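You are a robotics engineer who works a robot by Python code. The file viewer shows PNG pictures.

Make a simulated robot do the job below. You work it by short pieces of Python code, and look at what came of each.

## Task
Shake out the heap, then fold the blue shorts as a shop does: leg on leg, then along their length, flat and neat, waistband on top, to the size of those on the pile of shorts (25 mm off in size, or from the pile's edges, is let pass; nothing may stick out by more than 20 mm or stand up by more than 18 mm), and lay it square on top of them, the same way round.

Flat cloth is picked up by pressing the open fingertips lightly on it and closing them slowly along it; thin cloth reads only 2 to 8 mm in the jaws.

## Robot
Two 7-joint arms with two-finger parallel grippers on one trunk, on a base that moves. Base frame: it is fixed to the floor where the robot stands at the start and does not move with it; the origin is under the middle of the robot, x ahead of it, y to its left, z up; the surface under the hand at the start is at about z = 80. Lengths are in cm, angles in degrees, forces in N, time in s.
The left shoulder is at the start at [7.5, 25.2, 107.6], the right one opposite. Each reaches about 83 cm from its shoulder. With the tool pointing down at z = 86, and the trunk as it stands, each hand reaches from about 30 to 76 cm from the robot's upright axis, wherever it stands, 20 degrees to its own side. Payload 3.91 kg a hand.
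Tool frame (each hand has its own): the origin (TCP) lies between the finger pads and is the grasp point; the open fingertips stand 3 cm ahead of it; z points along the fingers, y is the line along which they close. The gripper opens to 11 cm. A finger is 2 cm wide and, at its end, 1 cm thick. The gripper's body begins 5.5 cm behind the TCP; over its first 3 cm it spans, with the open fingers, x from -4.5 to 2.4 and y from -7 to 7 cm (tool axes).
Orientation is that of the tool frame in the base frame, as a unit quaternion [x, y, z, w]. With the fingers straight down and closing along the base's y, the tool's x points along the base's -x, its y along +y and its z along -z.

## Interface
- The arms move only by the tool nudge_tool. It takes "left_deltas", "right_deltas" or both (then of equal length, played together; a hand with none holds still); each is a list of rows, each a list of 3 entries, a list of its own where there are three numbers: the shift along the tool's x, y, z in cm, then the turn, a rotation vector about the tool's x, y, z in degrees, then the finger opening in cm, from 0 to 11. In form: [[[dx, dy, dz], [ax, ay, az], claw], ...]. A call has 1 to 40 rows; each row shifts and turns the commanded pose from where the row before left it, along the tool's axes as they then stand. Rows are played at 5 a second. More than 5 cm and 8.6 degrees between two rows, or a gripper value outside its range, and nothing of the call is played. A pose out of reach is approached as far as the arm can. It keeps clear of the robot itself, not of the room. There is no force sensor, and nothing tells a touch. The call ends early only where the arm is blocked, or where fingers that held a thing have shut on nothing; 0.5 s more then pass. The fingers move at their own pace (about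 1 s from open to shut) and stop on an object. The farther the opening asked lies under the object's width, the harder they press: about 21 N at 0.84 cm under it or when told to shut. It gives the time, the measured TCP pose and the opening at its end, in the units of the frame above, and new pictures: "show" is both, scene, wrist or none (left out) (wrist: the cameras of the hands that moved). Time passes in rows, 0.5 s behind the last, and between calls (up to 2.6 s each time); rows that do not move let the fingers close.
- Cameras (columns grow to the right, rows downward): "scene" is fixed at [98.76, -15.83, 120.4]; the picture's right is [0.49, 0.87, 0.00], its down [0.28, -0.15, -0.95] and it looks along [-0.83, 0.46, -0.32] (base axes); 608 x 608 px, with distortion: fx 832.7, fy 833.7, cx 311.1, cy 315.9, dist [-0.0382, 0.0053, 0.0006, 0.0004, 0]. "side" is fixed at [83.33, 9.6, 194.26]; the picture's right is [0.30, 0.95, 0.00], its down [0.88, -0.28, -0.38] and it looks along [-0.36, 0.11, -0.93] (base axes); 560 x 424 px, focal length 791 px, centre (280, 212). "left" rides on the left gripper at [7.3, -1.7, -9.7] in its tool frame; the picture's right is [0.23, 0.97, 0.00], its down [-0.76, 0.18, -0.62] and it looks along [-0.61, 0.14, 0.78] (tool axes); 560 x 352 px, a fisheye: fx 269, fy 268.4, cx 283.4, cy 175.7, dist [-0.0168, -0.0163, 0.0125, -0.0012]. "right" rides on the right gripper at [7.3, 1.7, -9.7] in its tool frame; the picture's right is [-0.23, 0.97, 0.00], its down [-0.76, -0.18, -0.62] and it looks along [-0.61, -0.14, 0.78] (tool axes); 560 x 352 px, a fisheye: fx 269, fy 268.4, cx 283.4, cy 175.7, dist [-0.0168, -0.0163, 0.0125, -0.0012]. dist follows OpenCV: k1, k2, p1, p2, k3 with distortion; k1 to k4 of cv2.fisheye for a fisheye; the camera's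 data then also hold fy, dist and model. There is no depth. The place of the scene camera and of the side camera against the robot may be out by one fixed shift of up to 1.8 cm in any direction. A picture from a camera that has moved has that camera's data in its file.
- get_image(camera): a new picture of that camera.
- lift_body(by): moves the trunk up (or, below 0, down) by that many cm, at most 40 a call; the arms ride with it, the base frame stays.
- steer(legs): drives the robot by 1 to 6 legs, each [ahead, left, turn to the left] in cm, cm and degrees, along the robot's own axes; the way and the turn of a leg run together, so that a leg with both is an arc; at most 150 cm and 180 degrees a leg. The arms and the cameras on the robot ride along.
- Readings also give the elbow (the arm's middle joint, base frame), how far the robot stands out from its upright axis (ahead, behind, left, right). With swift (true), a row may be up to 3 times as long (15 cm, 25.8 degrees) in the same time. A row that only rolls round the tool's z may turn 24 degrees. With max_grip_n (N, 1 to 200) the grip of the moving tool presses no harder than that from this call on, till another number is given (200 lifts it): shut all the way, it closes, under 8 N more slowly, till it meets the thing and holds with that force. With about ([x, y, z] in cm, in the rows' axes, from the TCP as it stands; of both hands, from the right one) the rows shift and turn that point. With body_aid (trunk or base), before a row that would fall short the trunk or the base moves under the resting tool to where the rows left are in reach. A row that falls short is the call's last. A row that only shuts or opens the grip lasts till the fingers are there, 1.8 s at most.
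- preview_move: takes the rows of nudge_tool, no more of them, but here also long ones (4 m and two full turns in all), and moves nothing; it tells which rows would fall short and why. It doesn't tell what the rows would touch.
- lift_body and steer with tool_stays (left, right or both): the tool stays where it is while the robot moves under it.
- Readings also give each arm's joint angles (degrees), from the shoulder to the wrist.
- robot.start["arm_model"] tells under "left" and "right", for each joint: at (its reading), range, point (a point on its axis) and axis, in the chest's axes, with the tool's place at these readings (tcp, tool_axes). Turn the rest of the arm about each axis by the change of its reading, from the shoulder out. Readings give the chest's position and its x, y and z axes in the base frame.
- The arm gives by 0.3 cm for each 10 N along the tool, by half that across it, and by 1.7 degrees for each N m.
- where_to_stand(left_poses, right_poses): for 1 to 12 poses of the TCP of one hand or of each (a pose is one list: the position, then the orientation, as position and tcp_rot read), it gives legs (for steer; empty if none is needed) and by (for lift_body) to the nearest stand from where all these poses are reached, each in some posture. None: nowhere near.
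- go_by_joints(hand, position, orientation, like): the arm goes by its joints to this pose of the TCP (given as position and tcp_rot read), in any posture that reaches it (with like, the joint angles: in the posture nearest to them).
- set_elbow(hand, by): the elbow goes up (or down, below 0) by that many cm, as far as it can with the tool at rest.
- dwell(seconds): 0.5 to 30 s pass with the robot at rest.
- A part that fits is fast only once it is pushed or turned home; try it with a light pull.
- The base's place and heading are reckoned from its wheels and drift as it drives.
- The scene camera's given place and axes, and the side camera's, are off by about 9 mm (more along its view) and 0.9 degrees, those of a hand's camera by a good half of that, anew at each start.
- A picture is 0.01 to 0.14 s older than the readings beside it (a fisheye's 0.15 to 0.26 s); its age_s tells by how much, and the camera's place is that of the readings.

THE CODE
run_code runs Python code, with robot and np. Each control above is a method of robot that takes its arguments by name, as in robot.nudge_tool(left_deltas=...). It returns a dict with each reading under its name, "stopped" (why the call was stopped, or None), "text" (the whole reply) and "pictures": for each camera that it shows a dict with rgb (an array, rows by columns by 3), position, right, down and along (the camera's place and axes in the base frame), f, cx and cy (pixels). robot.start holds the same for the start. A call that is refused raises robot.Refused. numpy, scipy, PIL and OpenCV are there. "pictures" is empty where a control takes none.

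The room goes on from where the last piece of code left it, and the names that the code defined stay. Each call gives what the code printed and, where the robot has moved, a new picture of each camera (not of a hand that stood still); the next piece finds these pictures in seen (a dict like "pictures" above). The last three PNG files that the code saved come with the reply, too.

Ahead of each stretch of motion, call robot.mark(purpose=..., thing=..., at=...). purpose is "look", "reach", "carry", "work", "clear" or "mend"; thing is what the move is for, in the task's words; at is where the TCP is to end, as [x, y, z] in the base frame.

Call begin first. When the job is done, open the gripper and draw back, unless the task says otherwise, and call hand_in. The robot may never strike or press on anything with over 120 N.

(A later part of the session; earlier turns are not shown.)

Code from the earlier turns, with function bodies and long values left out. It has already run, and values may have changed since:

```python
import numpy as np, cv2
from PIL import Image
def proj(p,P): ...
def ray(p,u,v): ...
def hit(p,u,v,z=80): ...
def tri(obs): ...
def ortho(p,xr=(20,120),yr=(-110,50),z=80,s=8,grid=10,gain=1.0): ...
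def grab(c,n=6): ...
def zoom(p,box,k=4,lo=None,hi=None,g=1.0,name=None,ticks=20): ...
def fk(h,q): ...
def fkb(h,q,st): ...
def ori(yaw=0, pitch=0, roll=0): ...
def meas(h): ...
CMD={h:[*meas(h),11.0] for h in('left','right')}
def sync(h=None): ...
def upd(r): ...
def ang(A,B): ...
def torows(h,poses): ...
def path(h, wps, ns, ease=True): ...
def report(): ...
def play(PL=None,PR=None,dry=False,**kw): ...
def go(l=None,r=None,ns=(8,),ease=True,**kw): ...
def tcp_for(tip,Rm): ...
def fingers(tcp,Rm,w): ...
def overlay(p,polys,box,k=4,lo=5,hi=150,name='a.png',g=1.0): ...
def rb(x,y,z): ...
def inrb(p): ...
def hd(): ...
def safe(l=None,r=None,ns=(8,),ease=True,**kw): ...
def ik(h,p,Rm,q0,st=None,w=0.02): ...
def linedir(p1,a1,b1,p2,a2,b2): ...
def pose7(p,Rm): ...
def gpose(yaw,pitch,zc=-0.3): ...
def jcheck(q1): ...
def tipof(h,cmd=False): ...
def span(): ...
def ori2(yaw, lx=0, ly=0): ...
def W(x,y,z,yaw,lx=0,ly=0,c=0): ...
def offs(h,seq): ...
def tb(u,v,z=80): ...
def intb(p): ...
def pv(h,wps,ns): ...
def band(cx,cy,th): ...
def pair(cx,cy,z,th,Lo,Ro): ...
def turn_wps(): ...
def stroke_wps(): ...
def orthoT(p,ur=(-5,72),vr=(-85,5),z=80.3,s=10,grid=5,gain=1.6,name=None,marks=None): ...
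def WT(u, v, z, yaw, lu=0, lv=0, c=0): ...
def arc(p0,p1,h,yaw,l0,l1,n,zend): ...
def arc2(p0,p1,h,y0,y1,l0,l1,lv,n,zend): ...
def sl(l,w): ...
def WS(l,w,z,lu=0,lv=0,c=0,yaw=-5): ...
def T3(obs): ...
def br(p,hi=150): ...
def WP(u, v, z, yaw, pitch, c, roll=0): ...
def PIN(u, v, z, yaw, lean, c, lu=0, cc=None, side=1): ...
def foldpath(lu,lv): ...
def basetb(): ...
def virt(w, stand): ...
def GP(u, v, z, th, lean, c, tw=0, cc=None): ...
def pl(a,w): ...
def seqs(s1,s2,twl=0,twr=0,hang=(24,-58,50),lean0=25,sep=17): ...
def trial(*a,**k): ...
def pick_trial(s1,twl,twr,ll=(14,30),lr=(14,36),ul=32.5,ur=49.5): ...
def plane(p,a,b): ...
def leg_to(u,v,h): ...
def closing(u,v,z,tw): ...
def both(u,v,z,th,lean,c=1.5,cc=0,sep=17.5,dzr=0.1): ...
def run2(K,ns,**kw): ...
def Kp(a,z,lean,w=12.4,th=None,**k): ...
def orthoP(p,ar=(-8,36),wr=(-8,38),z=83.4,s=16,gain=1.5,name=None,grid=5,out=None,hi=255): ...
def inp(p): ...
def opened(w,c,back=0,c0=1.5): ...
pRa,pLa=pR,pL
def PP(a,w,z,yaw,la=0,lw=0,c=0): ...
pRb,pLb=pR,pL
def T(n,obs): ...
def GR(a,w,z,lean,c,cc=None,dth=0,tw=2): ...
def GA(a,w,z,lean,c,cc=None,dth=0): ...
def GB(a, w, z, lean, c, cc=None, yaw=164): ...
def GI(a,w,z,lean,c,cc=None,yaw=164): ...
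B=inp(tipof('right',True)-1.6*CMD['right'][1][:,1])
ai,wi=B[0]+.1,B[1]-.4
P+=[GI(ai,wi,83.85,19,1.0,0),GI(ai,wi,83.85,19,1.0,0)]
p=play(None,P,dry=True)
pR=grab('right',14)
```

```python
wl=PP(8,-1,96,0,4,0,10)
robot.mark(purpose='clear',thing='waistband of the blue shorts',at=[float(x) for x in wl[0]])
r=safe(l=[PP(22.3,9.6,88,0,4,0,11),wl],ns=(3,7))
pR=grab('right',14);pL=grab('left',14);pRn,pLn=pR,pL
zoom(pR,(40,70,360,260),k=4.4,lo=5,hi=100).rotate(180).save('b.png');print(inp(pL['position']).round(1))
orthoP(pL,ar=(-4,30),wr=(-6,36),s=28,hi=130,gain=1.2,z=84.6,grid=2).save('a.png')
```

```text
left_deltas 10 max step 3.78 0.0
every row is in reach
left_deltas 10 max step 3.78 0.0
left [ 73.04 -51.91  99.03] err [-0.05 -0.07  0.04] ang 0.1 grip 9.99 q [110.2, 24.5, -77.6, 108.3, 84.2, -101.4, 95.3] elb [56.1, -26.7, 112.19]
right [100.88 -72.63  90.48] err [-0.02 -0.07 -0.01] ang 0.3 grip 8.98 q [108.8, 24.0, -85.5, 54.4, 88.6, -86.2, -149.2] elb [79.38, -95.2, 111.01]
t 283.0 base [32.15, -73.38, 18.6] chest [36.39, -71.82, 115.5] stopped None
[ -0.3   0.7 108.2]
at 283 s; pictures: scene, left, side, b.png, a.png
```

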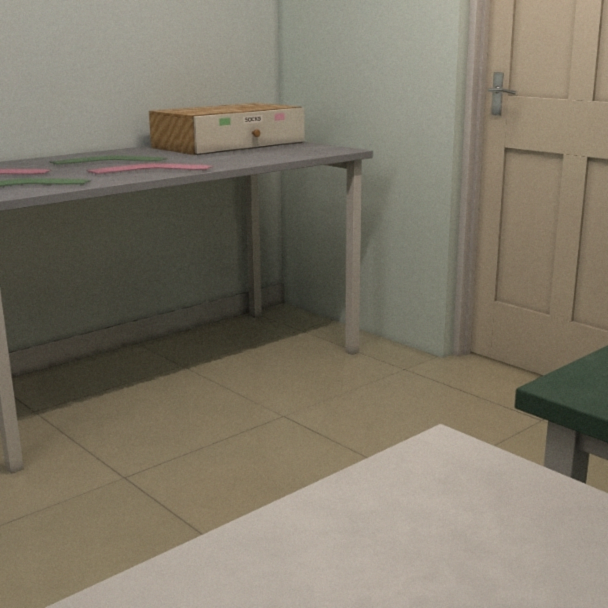

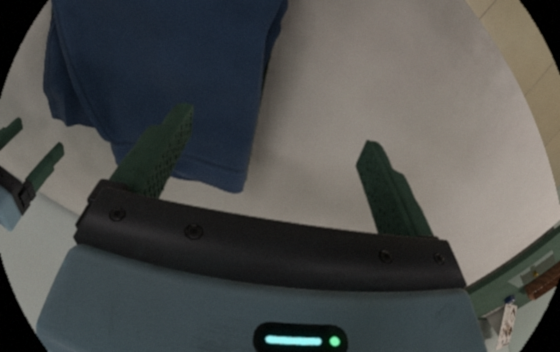

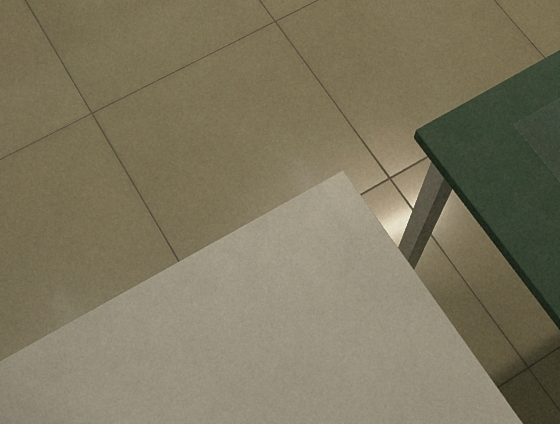

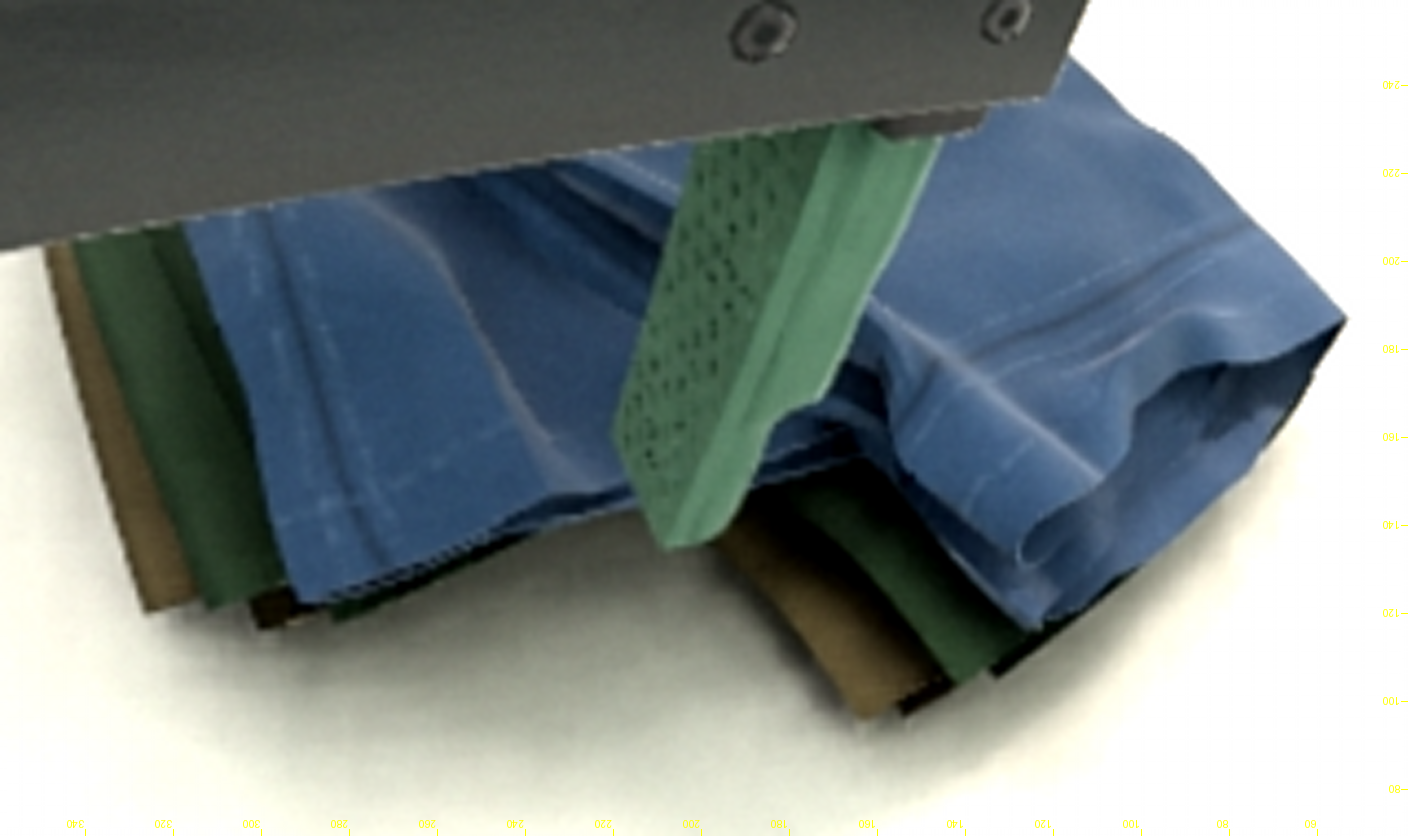

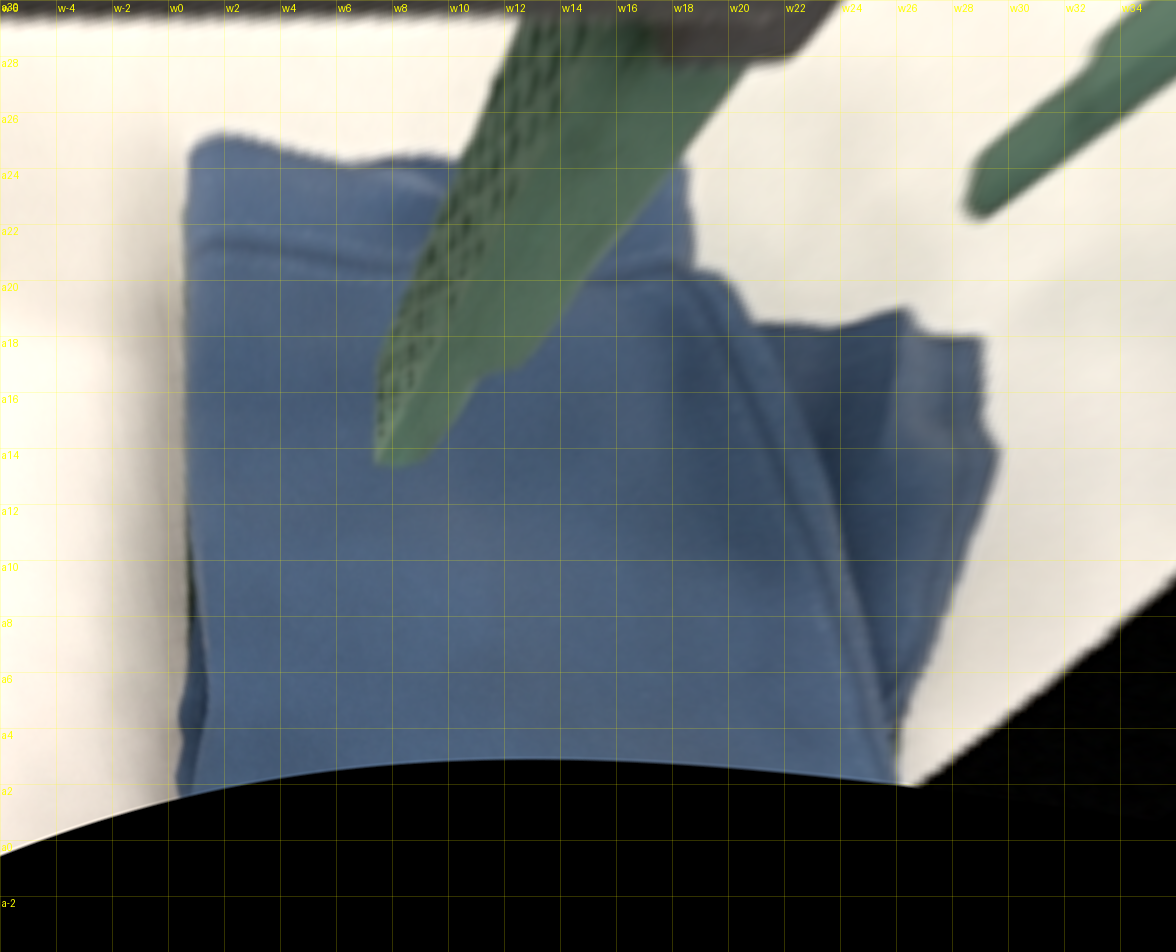

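```python
robot.mark(purpose='mend',thing='top leg corner of the blue shorts',at=[float(x) for x in PP(17.4,30.2,83.6,164,1,-4,.3)[0]])
r=safe(r=[PP(17.3,33.3,85.3,164,1,-4,2),PP(16.8,32.6,83.65,164,1,-4,.3),PP(17.4,30.15,83.6,164,1,-4,.3),PP(17,32,84.6,164,1,-4,.3),PP(20,29,91,166,0,-12,10)],ns=(4,2,4,2,5))
pR=grab('right',14);pRo=pR;pL=grab('left',8)
zoom(pR,(60,40,420,240),k=4,lo=5,hi=100).rotate(180).save('b.png');print(inp(pR['position']).round(1))
orthoP(pR,ar=(6,29),wr=(-2,36),s=34,hi=110,gain=1.2,z=84.4,grid=1).save('a.png')
```

```text
right_deltas 17 max step 1.97 1.66
every row is in reach
right_deltas 17 max step 1.97 1.66
left [ 73.04 -51.92  99.01] err [-0.05 -0.08  0.02] ang 0.1 grip 9.99 q [110.1, 24.5, -77.7, 108.2, 84.1, -101.4, 95.2] elb [56.1, -26.79, 112.21]
right [ 99.59 -71.52  93.89] err [-0.02 -0.09 -0.04] ang 0.2 grip 9.99 q [109.3, 25.6, -80.6, 56.9, 92.9, -88.7, -148.4] elb [79.4, -96.19, 111.7]
t 286.9 base [32.15, -73.38, 18.6] chest [36.36, -71.85, 115.6] stopped None
[ 26.7  35.  102.7]
at 287 s; pictures: scene, right, side, b.png, a.png
```

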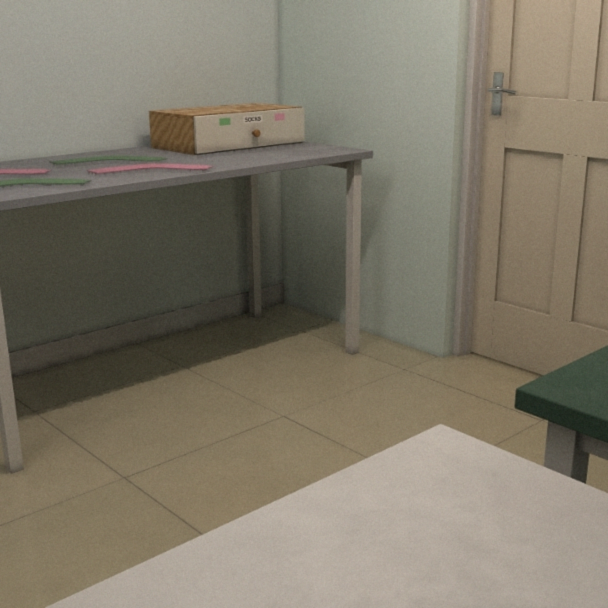

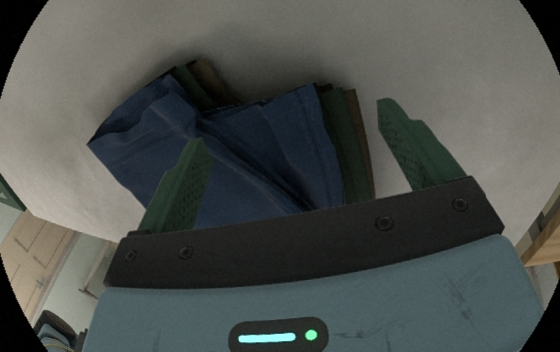

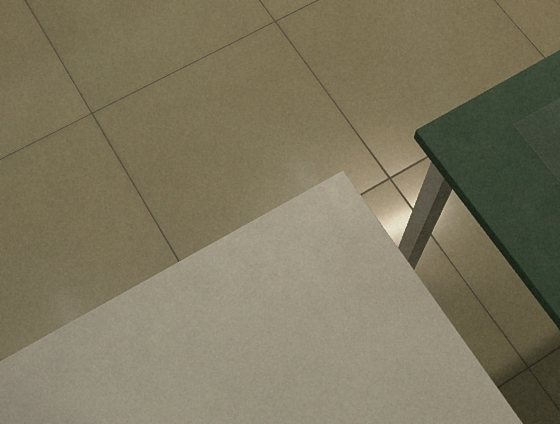

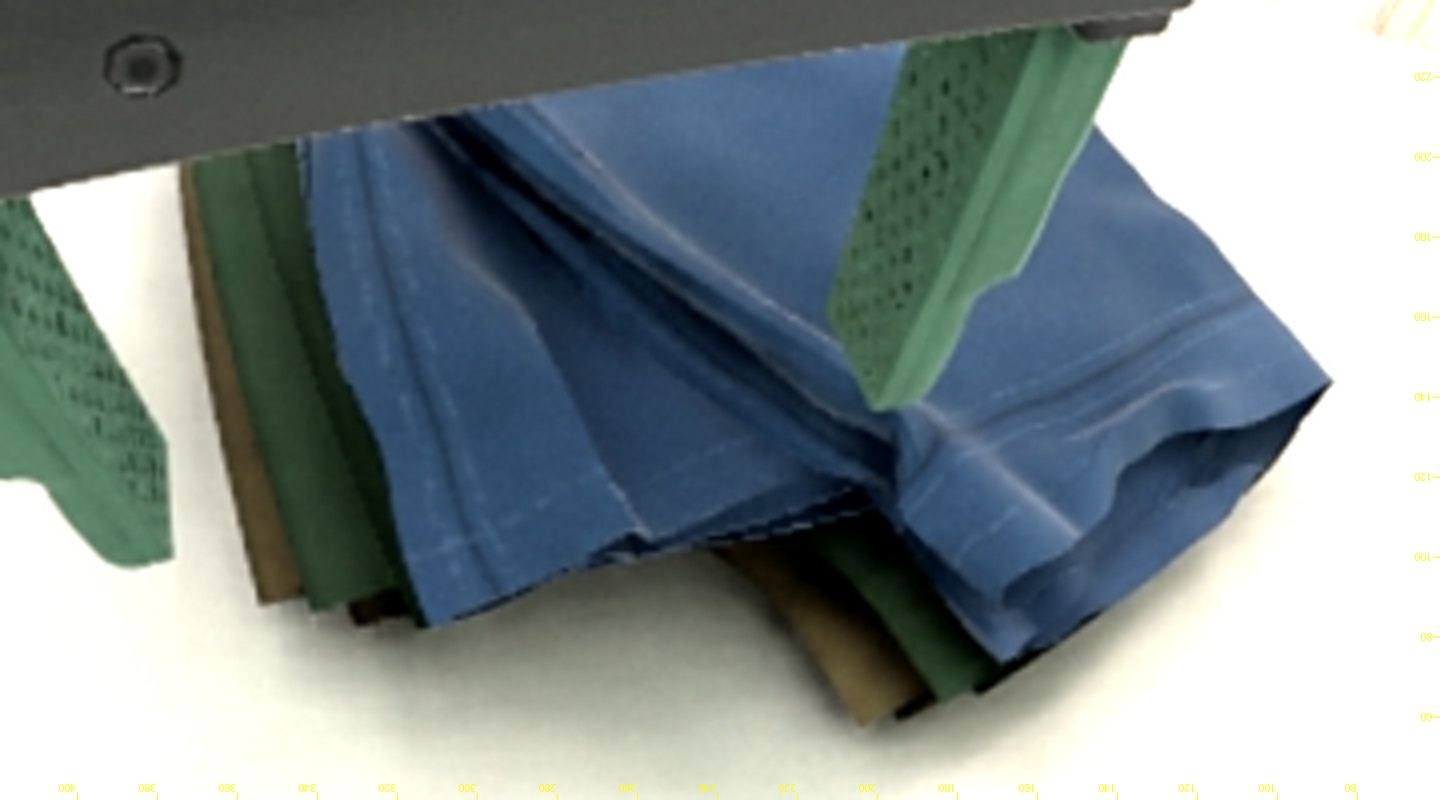

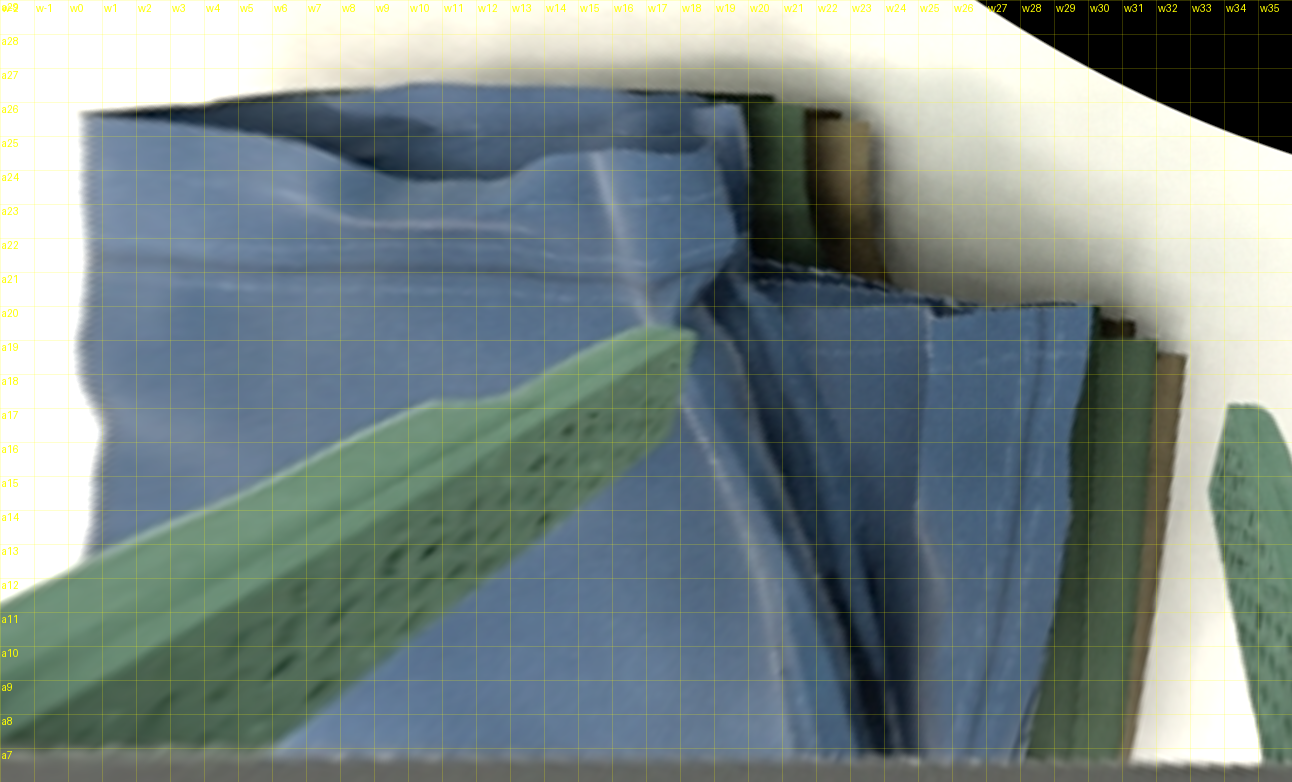

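```python
pL=grab('left',20);pLo=pL
zoom(pL,(30,0,300,200),k=5,lo=10,hi=105,ticks=10).save('a.png')
zoom(pRo,(80,60,340,180),k=5.4,lo=5,hi=95,ticks=10).save('b.png')
```

```text
at 287 s; pictures: a.png, b.png
```

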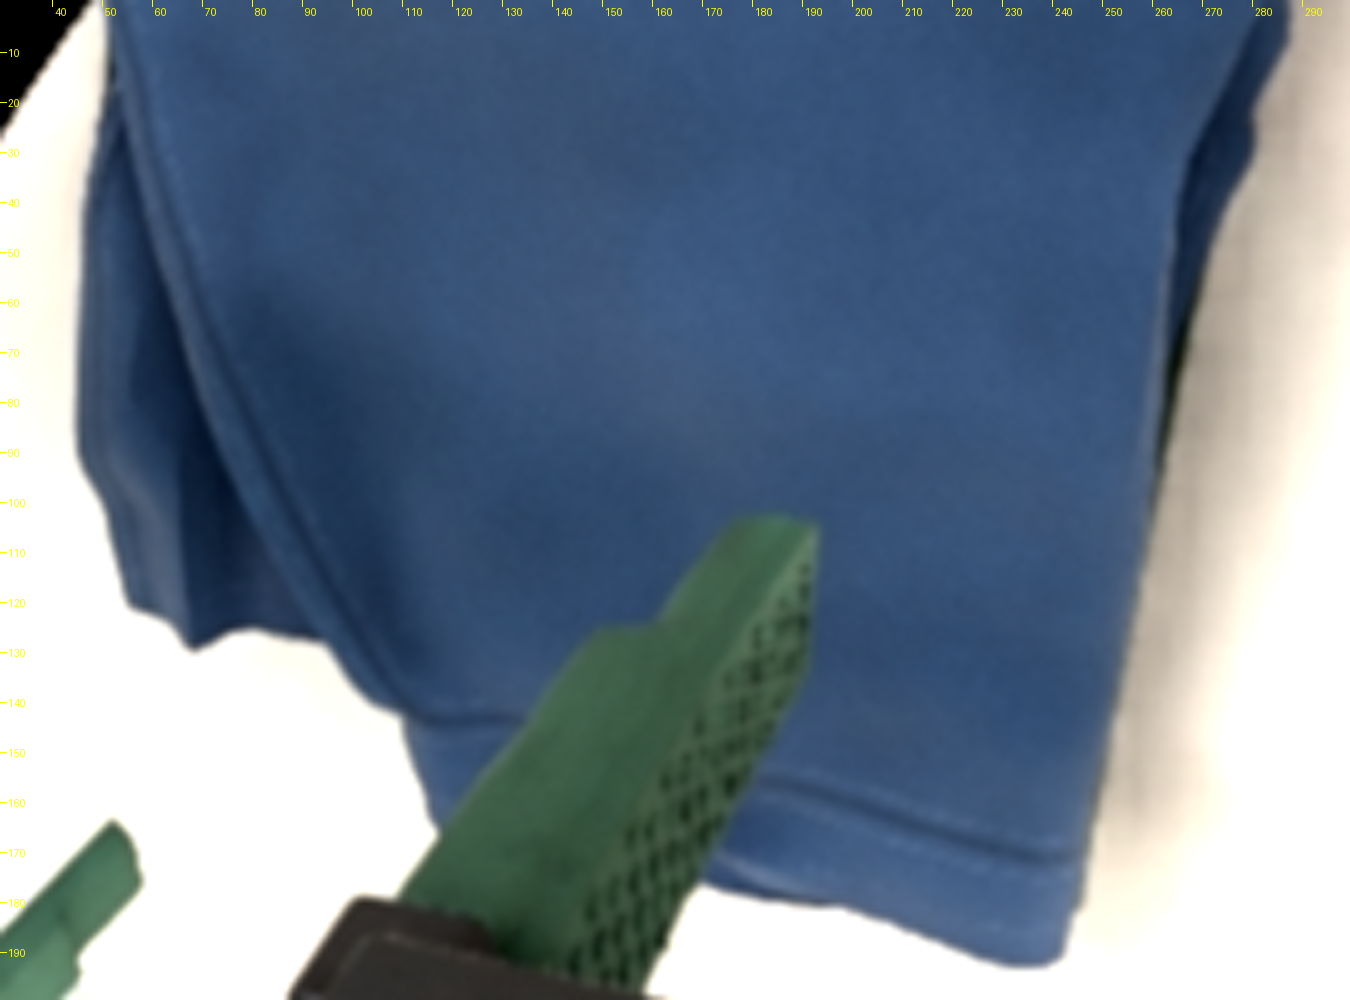

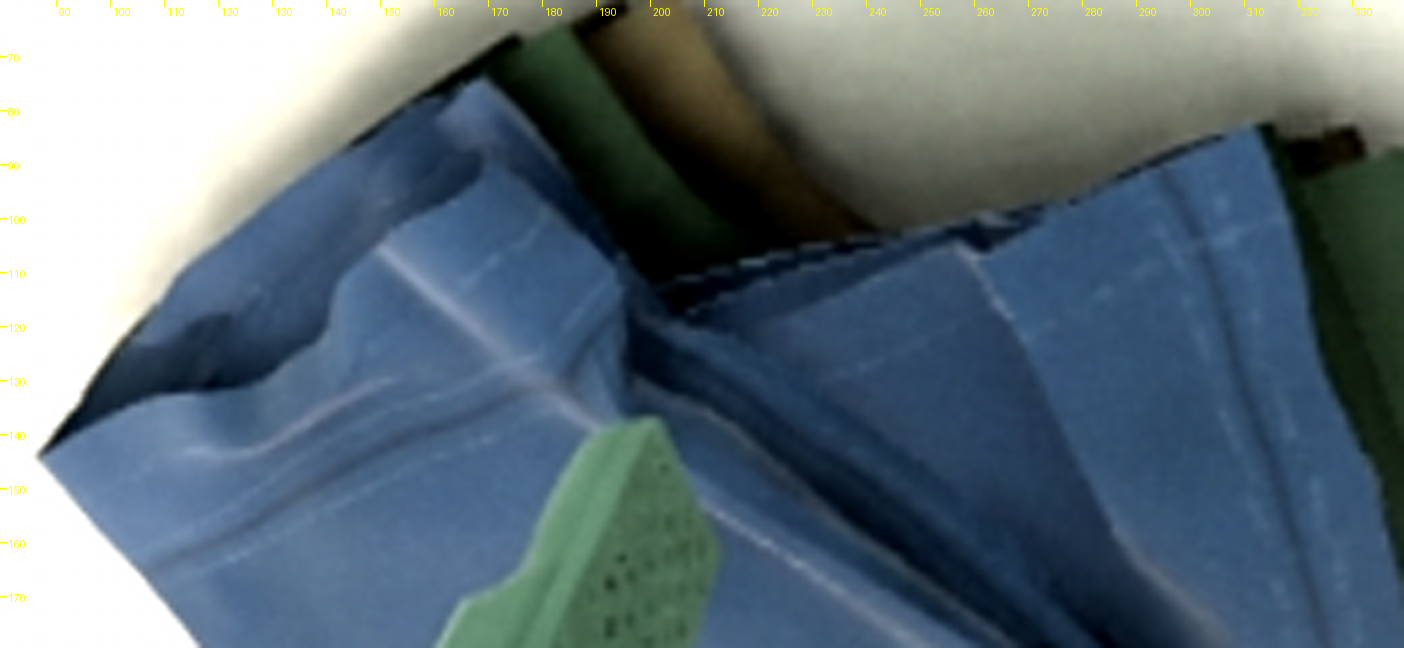

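```python
T('top hem corner',[(pLo,55,121),(pRo,312,83)])
T('ridge at hem',[(pLo,68,130),(pRo,259,106)])
T('seam junction right',[(pLo,113,144),(pRo,181,132)])
T('band left top',[(pLo,236,193),(pRo,87,144)])
T('band seam left',[(pLo,238,171.5),(pRo,106,164)])
# same-camera pairs
T('R: junction',[(pRn,150,168),(pRo,181,132)])
def PZ(p,u,v,z):
    return inp(hit(p,u,v,z)).round(2)
for z in (85,85.5,86,86.5):
    print(z,'junction L',PZ(pLo,113,144,z),'R',PZ(pRo,181,132,z),' pucker R',PZ(pRo,150,106,z))
# earlier right-camera stereo of the side seam of the top half
a=Image.new('RGB',(1500,1000))
for j,z in enumerate((85.5,86,86.5)):
    for i,p in enumerate((pRa,pRb)):
        a.paste(orthoP(p,ar=(8,24),wr=(13,29),s=31,hi=110,gain=1.1,z=z,grid=2),(j*500,i*500))
a.save('a.png')
```

```text
top hem corner         [19.52 29.9  83.36] [0.14 0.14]
ridge at hem           [19.7  25.76 84.82] [0.31 0.31]
seam junction right    [20.55 17.77 85.17] [0.38 0.38]
band left top          [25.48  1.37 84.56] [0.24 0.24]
band seam left         [21.64  1.56 84.52] [0.15 0.15]
R: junction            [16.89  5.96 73.58] [0.09 0.09]
85 junction L [20.31 18.02 85.  ] R [20.75 17.29 85.  ]  pucker R [24.51 16.1  85.  ]
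85.5 junction L [19.86 17.65 85.5 ] R [20.92 17.79 85.5 ]  pucker R [24.57 16.63 85.5 ]
86 junction L [19.42 17.27 86.  ] R [21.09 18.29 86.  ]  pucker R [24.63 17.17 86.  ]
86.5 junction L [18.98 16.9  86.5 ] R [21.26 18.79 86.5 ]  pucker R [24.69 17.7  86.5 ]
at 287 s; pictures: a.png
```

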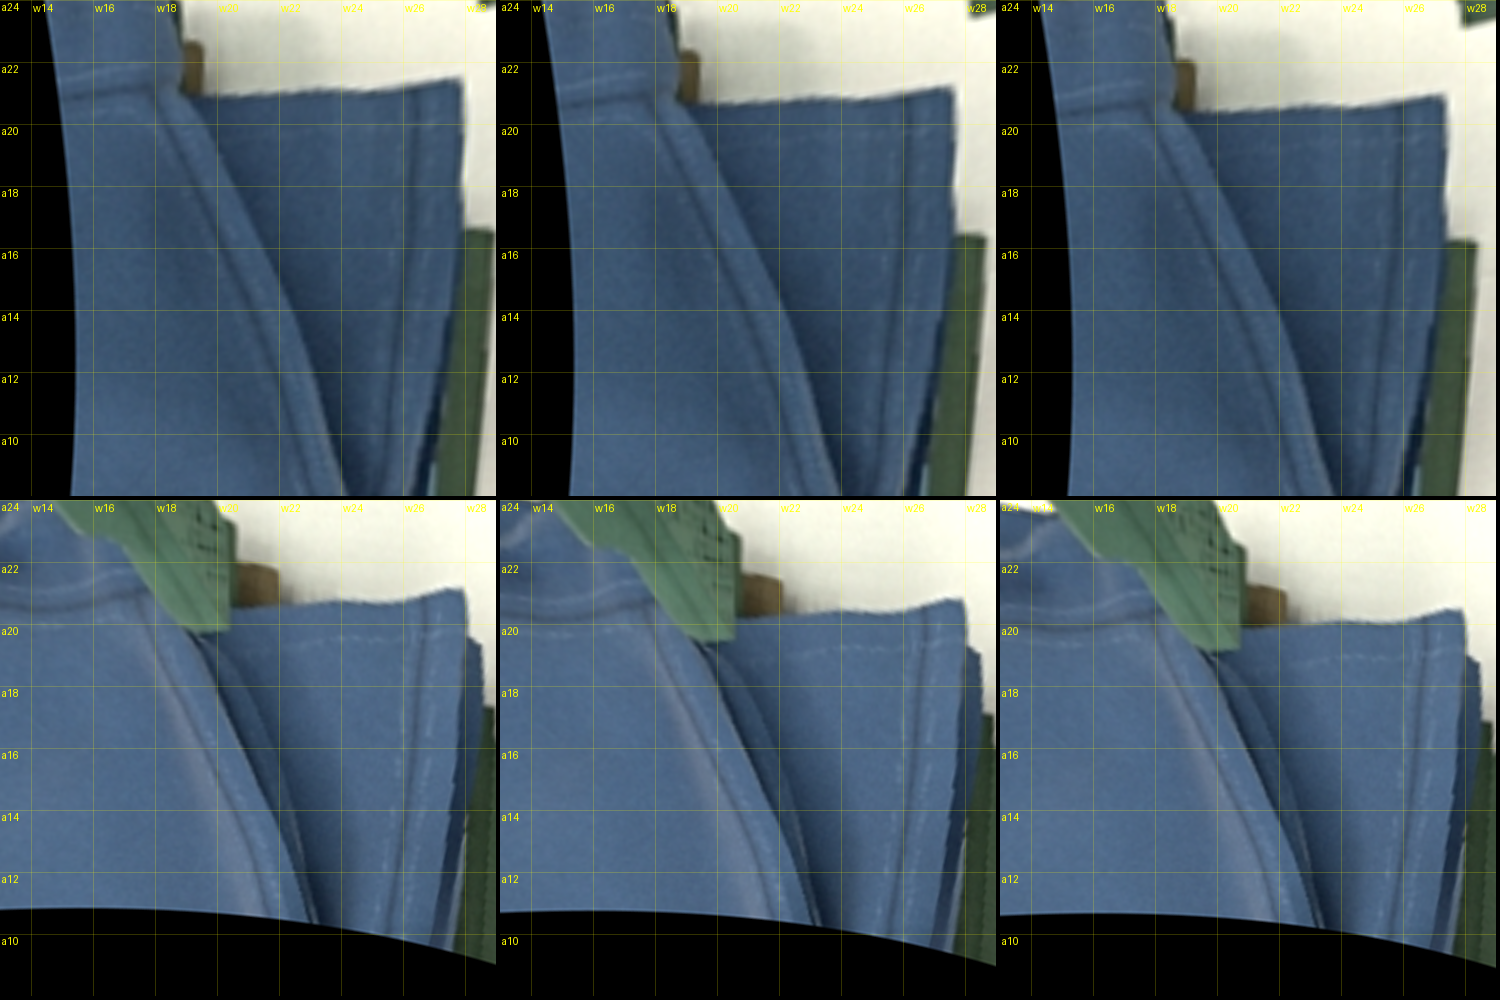

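```python
wr=PP(12,21.5,90,112,0,0,9)
robot.mark(purpose='reach',thing='raised side edge of the blue shorts',at=[float(x) for x in wr[0]])
r=safe(r=[wr],ns=(8,))
pR=grab('right',14);pRp=pR;print(inp(pR['position']).round(1))
a=Image.new('RGB',(1520,1200))
for j,z in enumerate((85.5,86,86.5,87)):
    for i,p in enumerate((pRo,pRp)):
        a.paste(orthoP(p,ar=(0,24),wr=(13,28),s=25,hi=100,gain=1.1,z=z,grid=2),(j*380,i*600))
a.save('a.png');zoom(pR,(0,0,560,240),k=2.6,lo=5,hi=105).rotate(180).save('b.png')
```

```text
right_deltas 8 max step 1.85 6.9
every row is in reach
right_deltas 8 max step 1.85 6.9
left [ 73.04 -51.91  99.  ] err [-0.05 -0.07  0.01] ang 0.1 grip 9.99 q [110.2, 24.5, -77.7, 108.2, 84.2, -101.5, 95.2] elb [56.09, -26.68, 112.09]
right [ 88.44 -68.81  93.02] err [-0.09 -0.06  0.02] ang 0.2 grip 9.09 q [111.1, 29.4, -87.5, 89.2, 85.7, -90.0, -65.3] elb [79.39, -98.3, 112.19]
t 288.9 base [32.15, -73.38, 18.6] chest [36.35, -71.83, 115.52] stopped None
[ 13.1  29.  102.7]
at 289 s; pictures: scene, right, side, a.png, b.png
```

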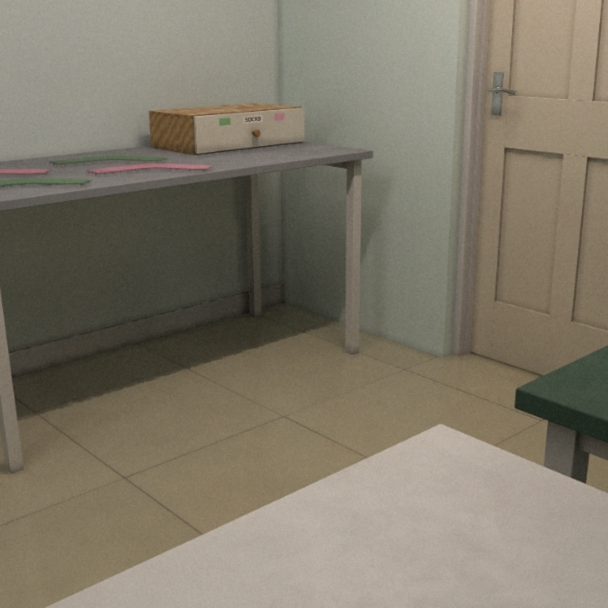

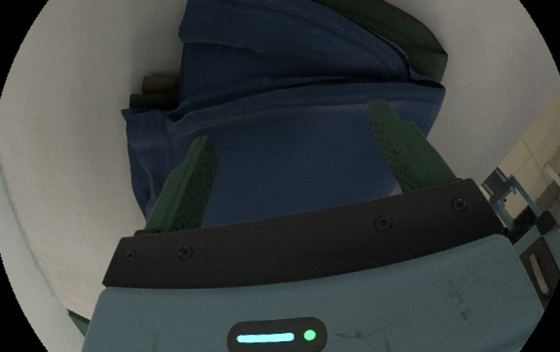

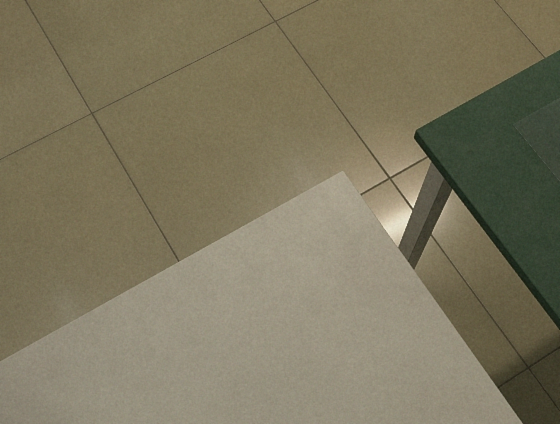

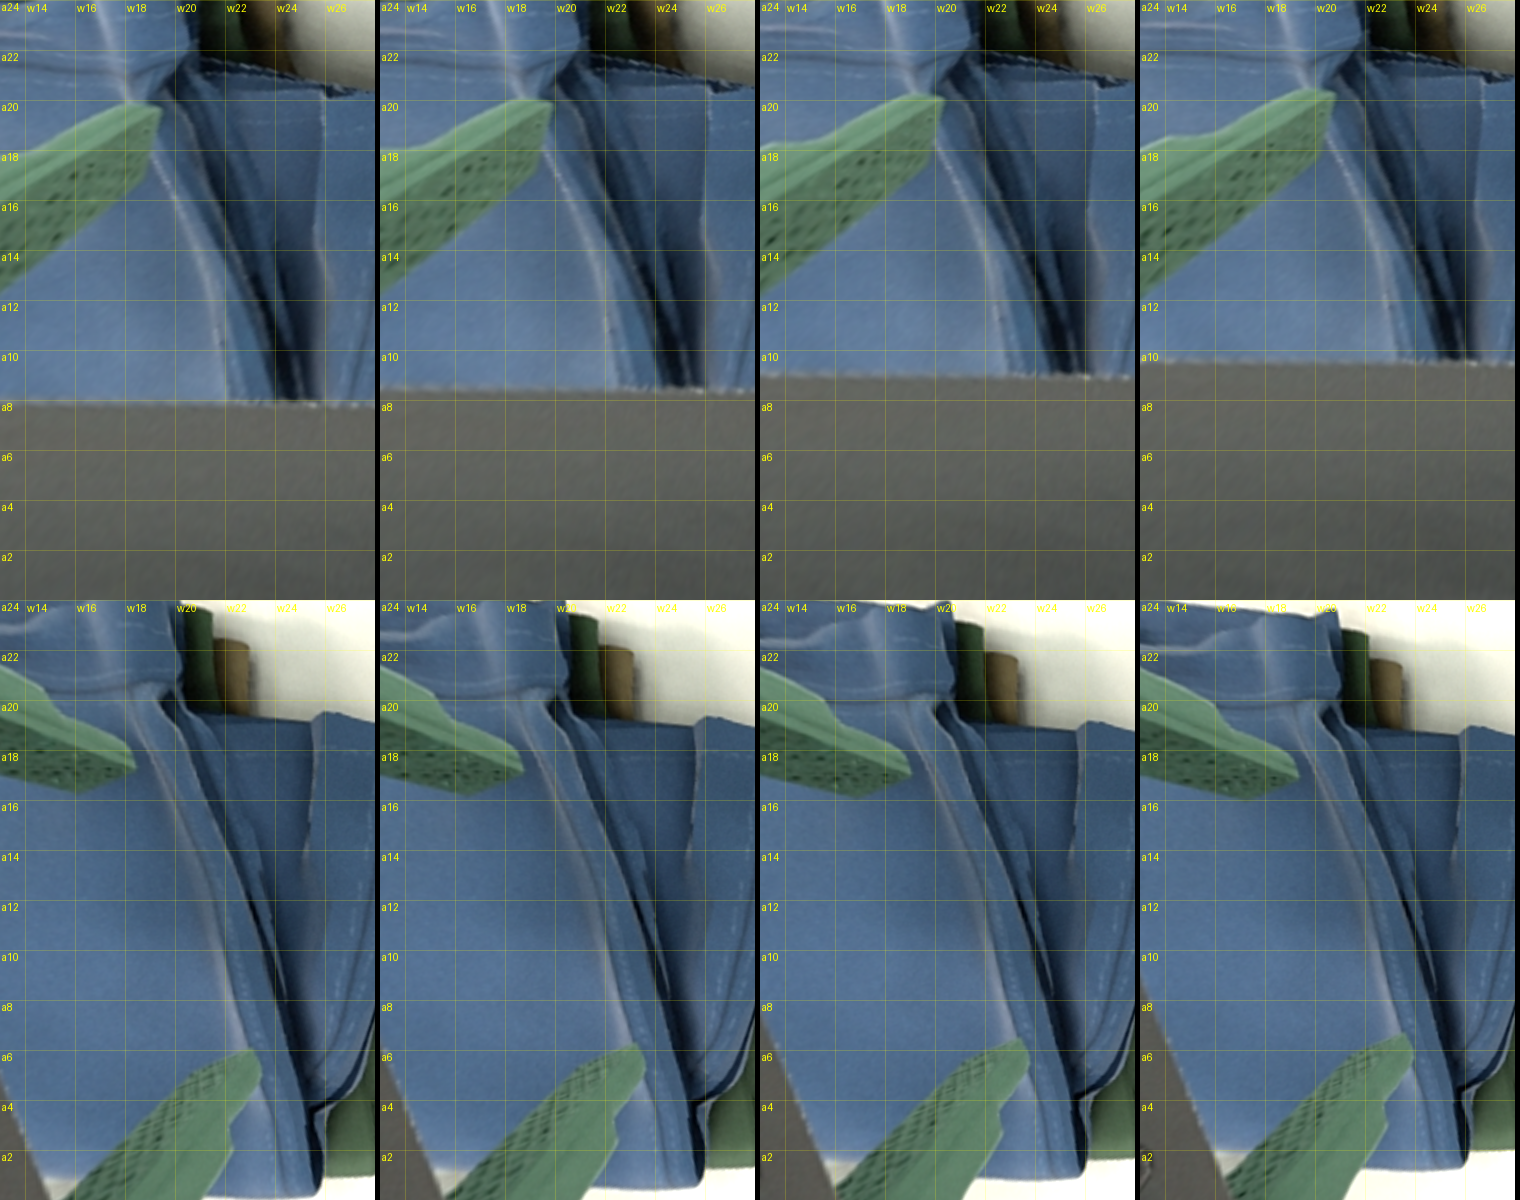

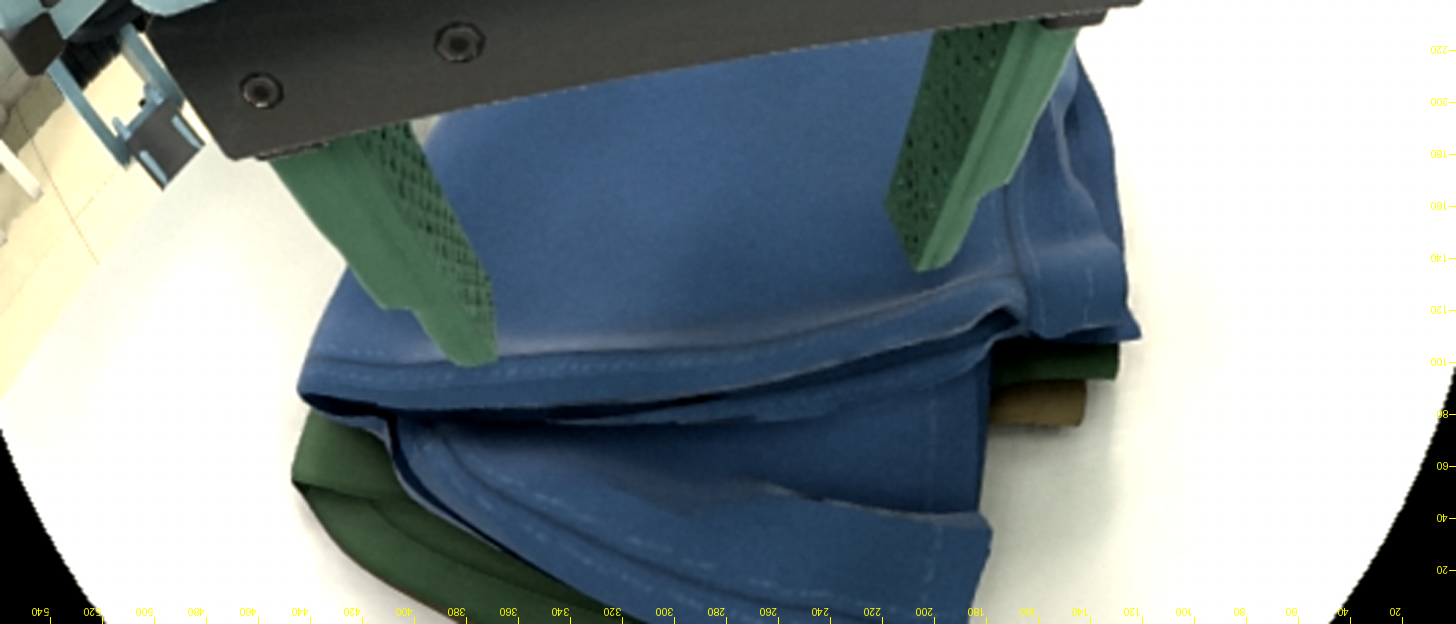

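```python
from PIL import Image
for cam in ['scene','side','right']:
    r = robot.get_image(camera=cam)
    p = r['pictures'][cam]
    Image.fromarray(p['rgb']).resize((p['rgb'].shape[1]*2,p['rgb'].shape[0]*2),Image.LANCZOS).save(f'/tmp/now_{cam}.png')
```

```text
at 289 s; pictures: now_scene.png, now_side.png, now_right.png
```

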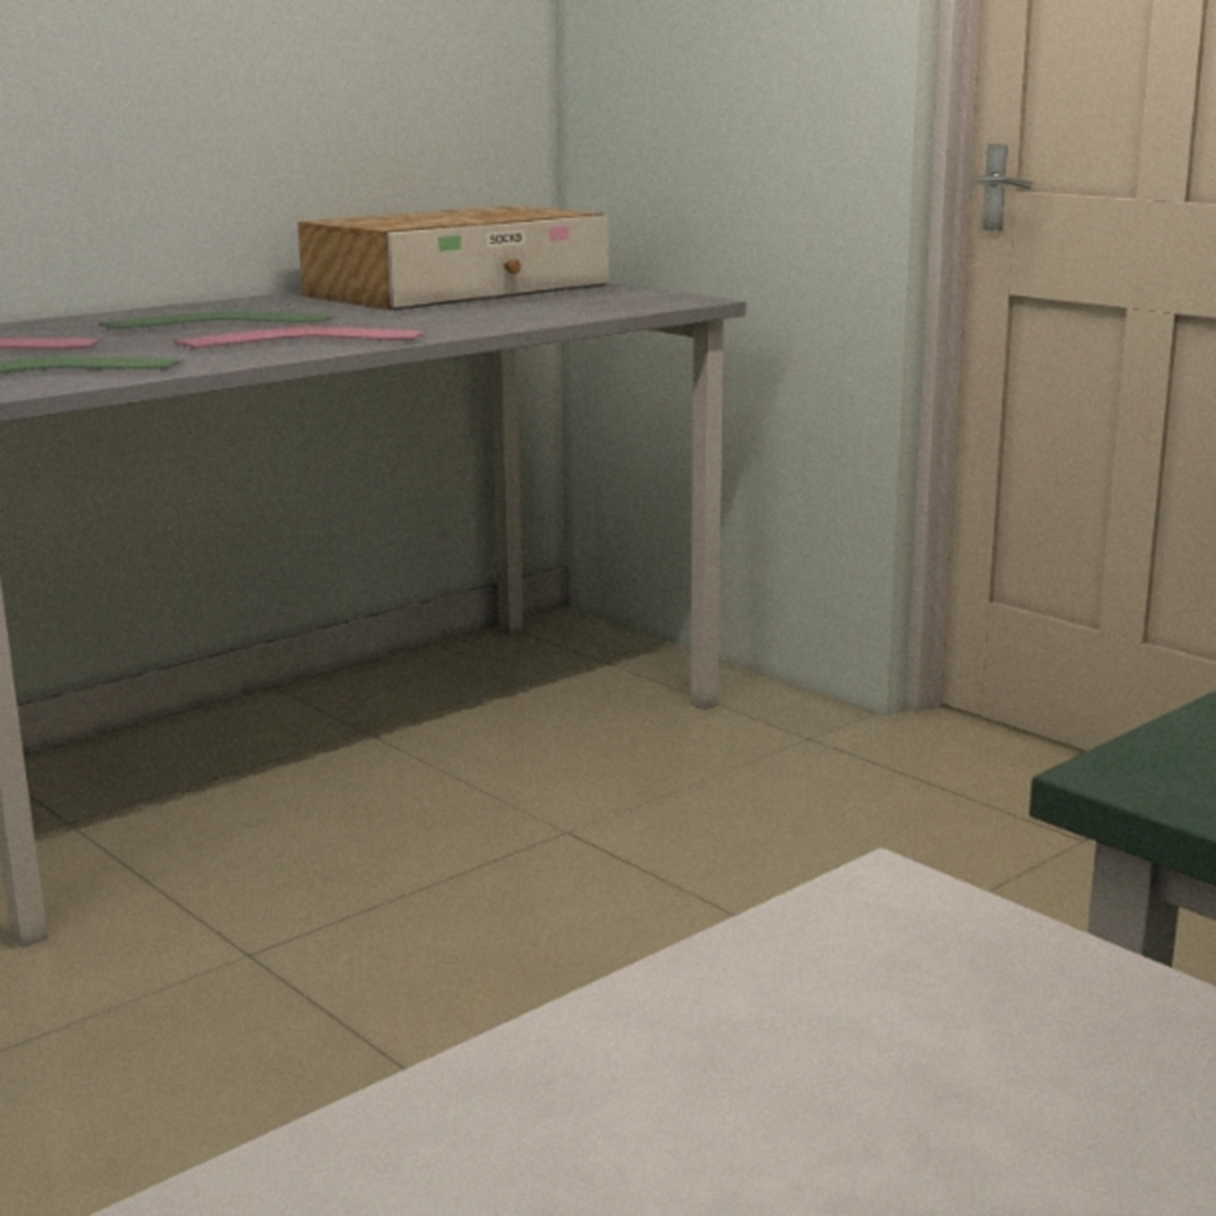

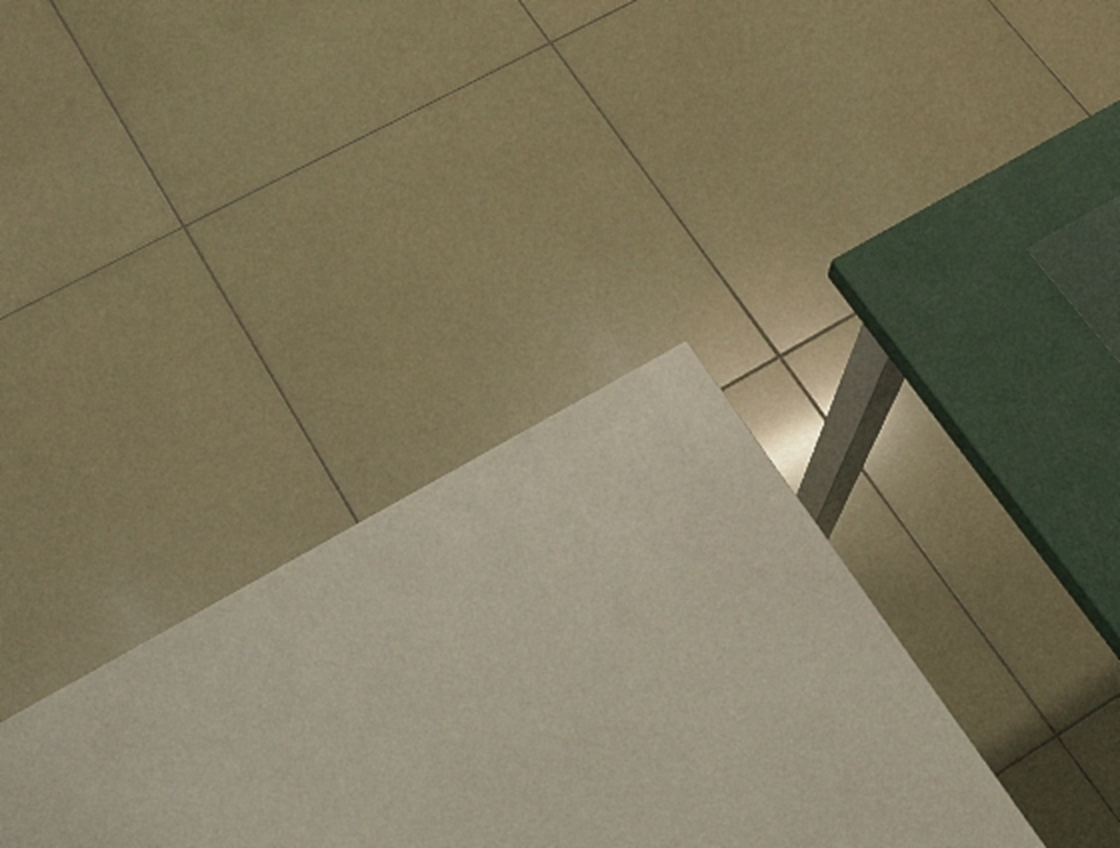

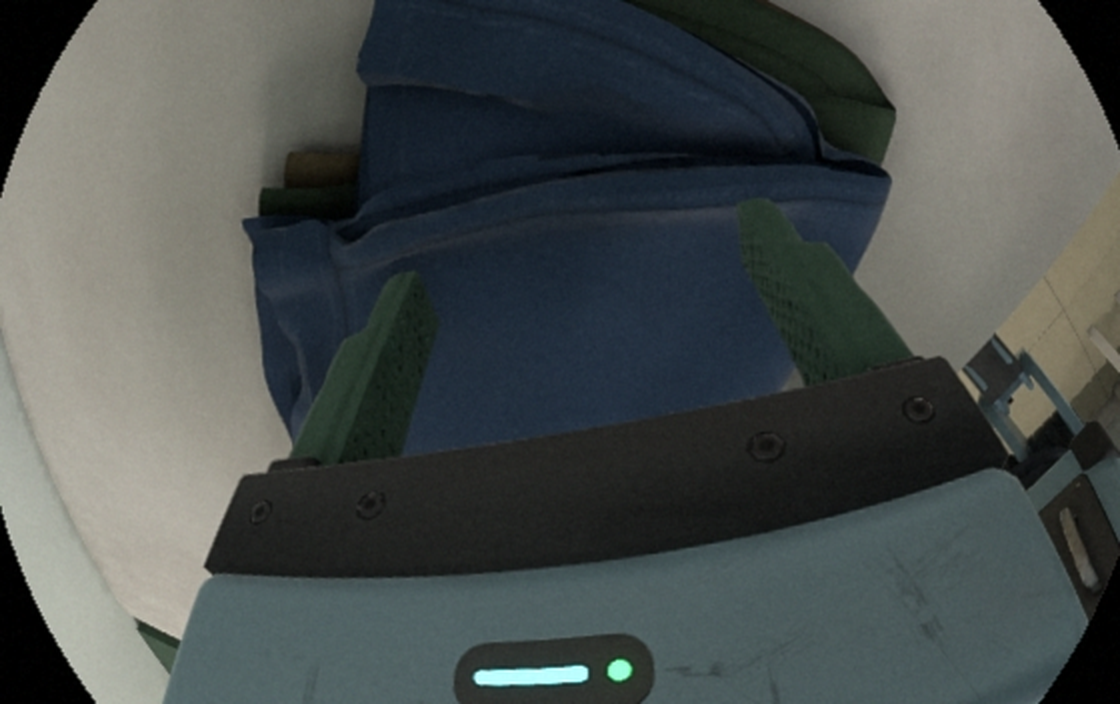

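```python
pL=grab('left',6);pR=grab('right',6)
zoom(pL,(0,0,560,352),2,0,180,1.3,name='/tmp/a.png')
orthoP(pRo,z=85,hi=180,name='/tmp/b.png')
zoom(pRo,(0,0,560,352),2,0,180,1.3,name='/tmp/c.png')
report()
print(inp(tipof('right')),inp(tipof('left')))
```

```text
left [ 73.04 -51.91  99.  ] err [-0.05 -0.07  0.01] ang 0.1 grip 9.99 q [110.2, 24.5, -77.7, 108.2, 84.2, -101.5, 95.2] elb [56.09, -26.68, 112.09]
right [ 88.44 -68.81  93.02] err [-0.09 -0.06  0.02] ang 0.2 grip 9.09 q [111.1, 29.4, -87.5, 89.2, 85.7, -90.0, -65.3] elb [79.39, -98.3, 112.19]
t 288.9 base [32.15, -73.38, 18.6] chest [36.35, -71.83, 115.52] stopped None
[11.89923818 21.50884514 90.02001201] [ 7.91310936 -0.96793058 96.00702164]
at 289 s; pictures: a.png, b.png, c.png
```

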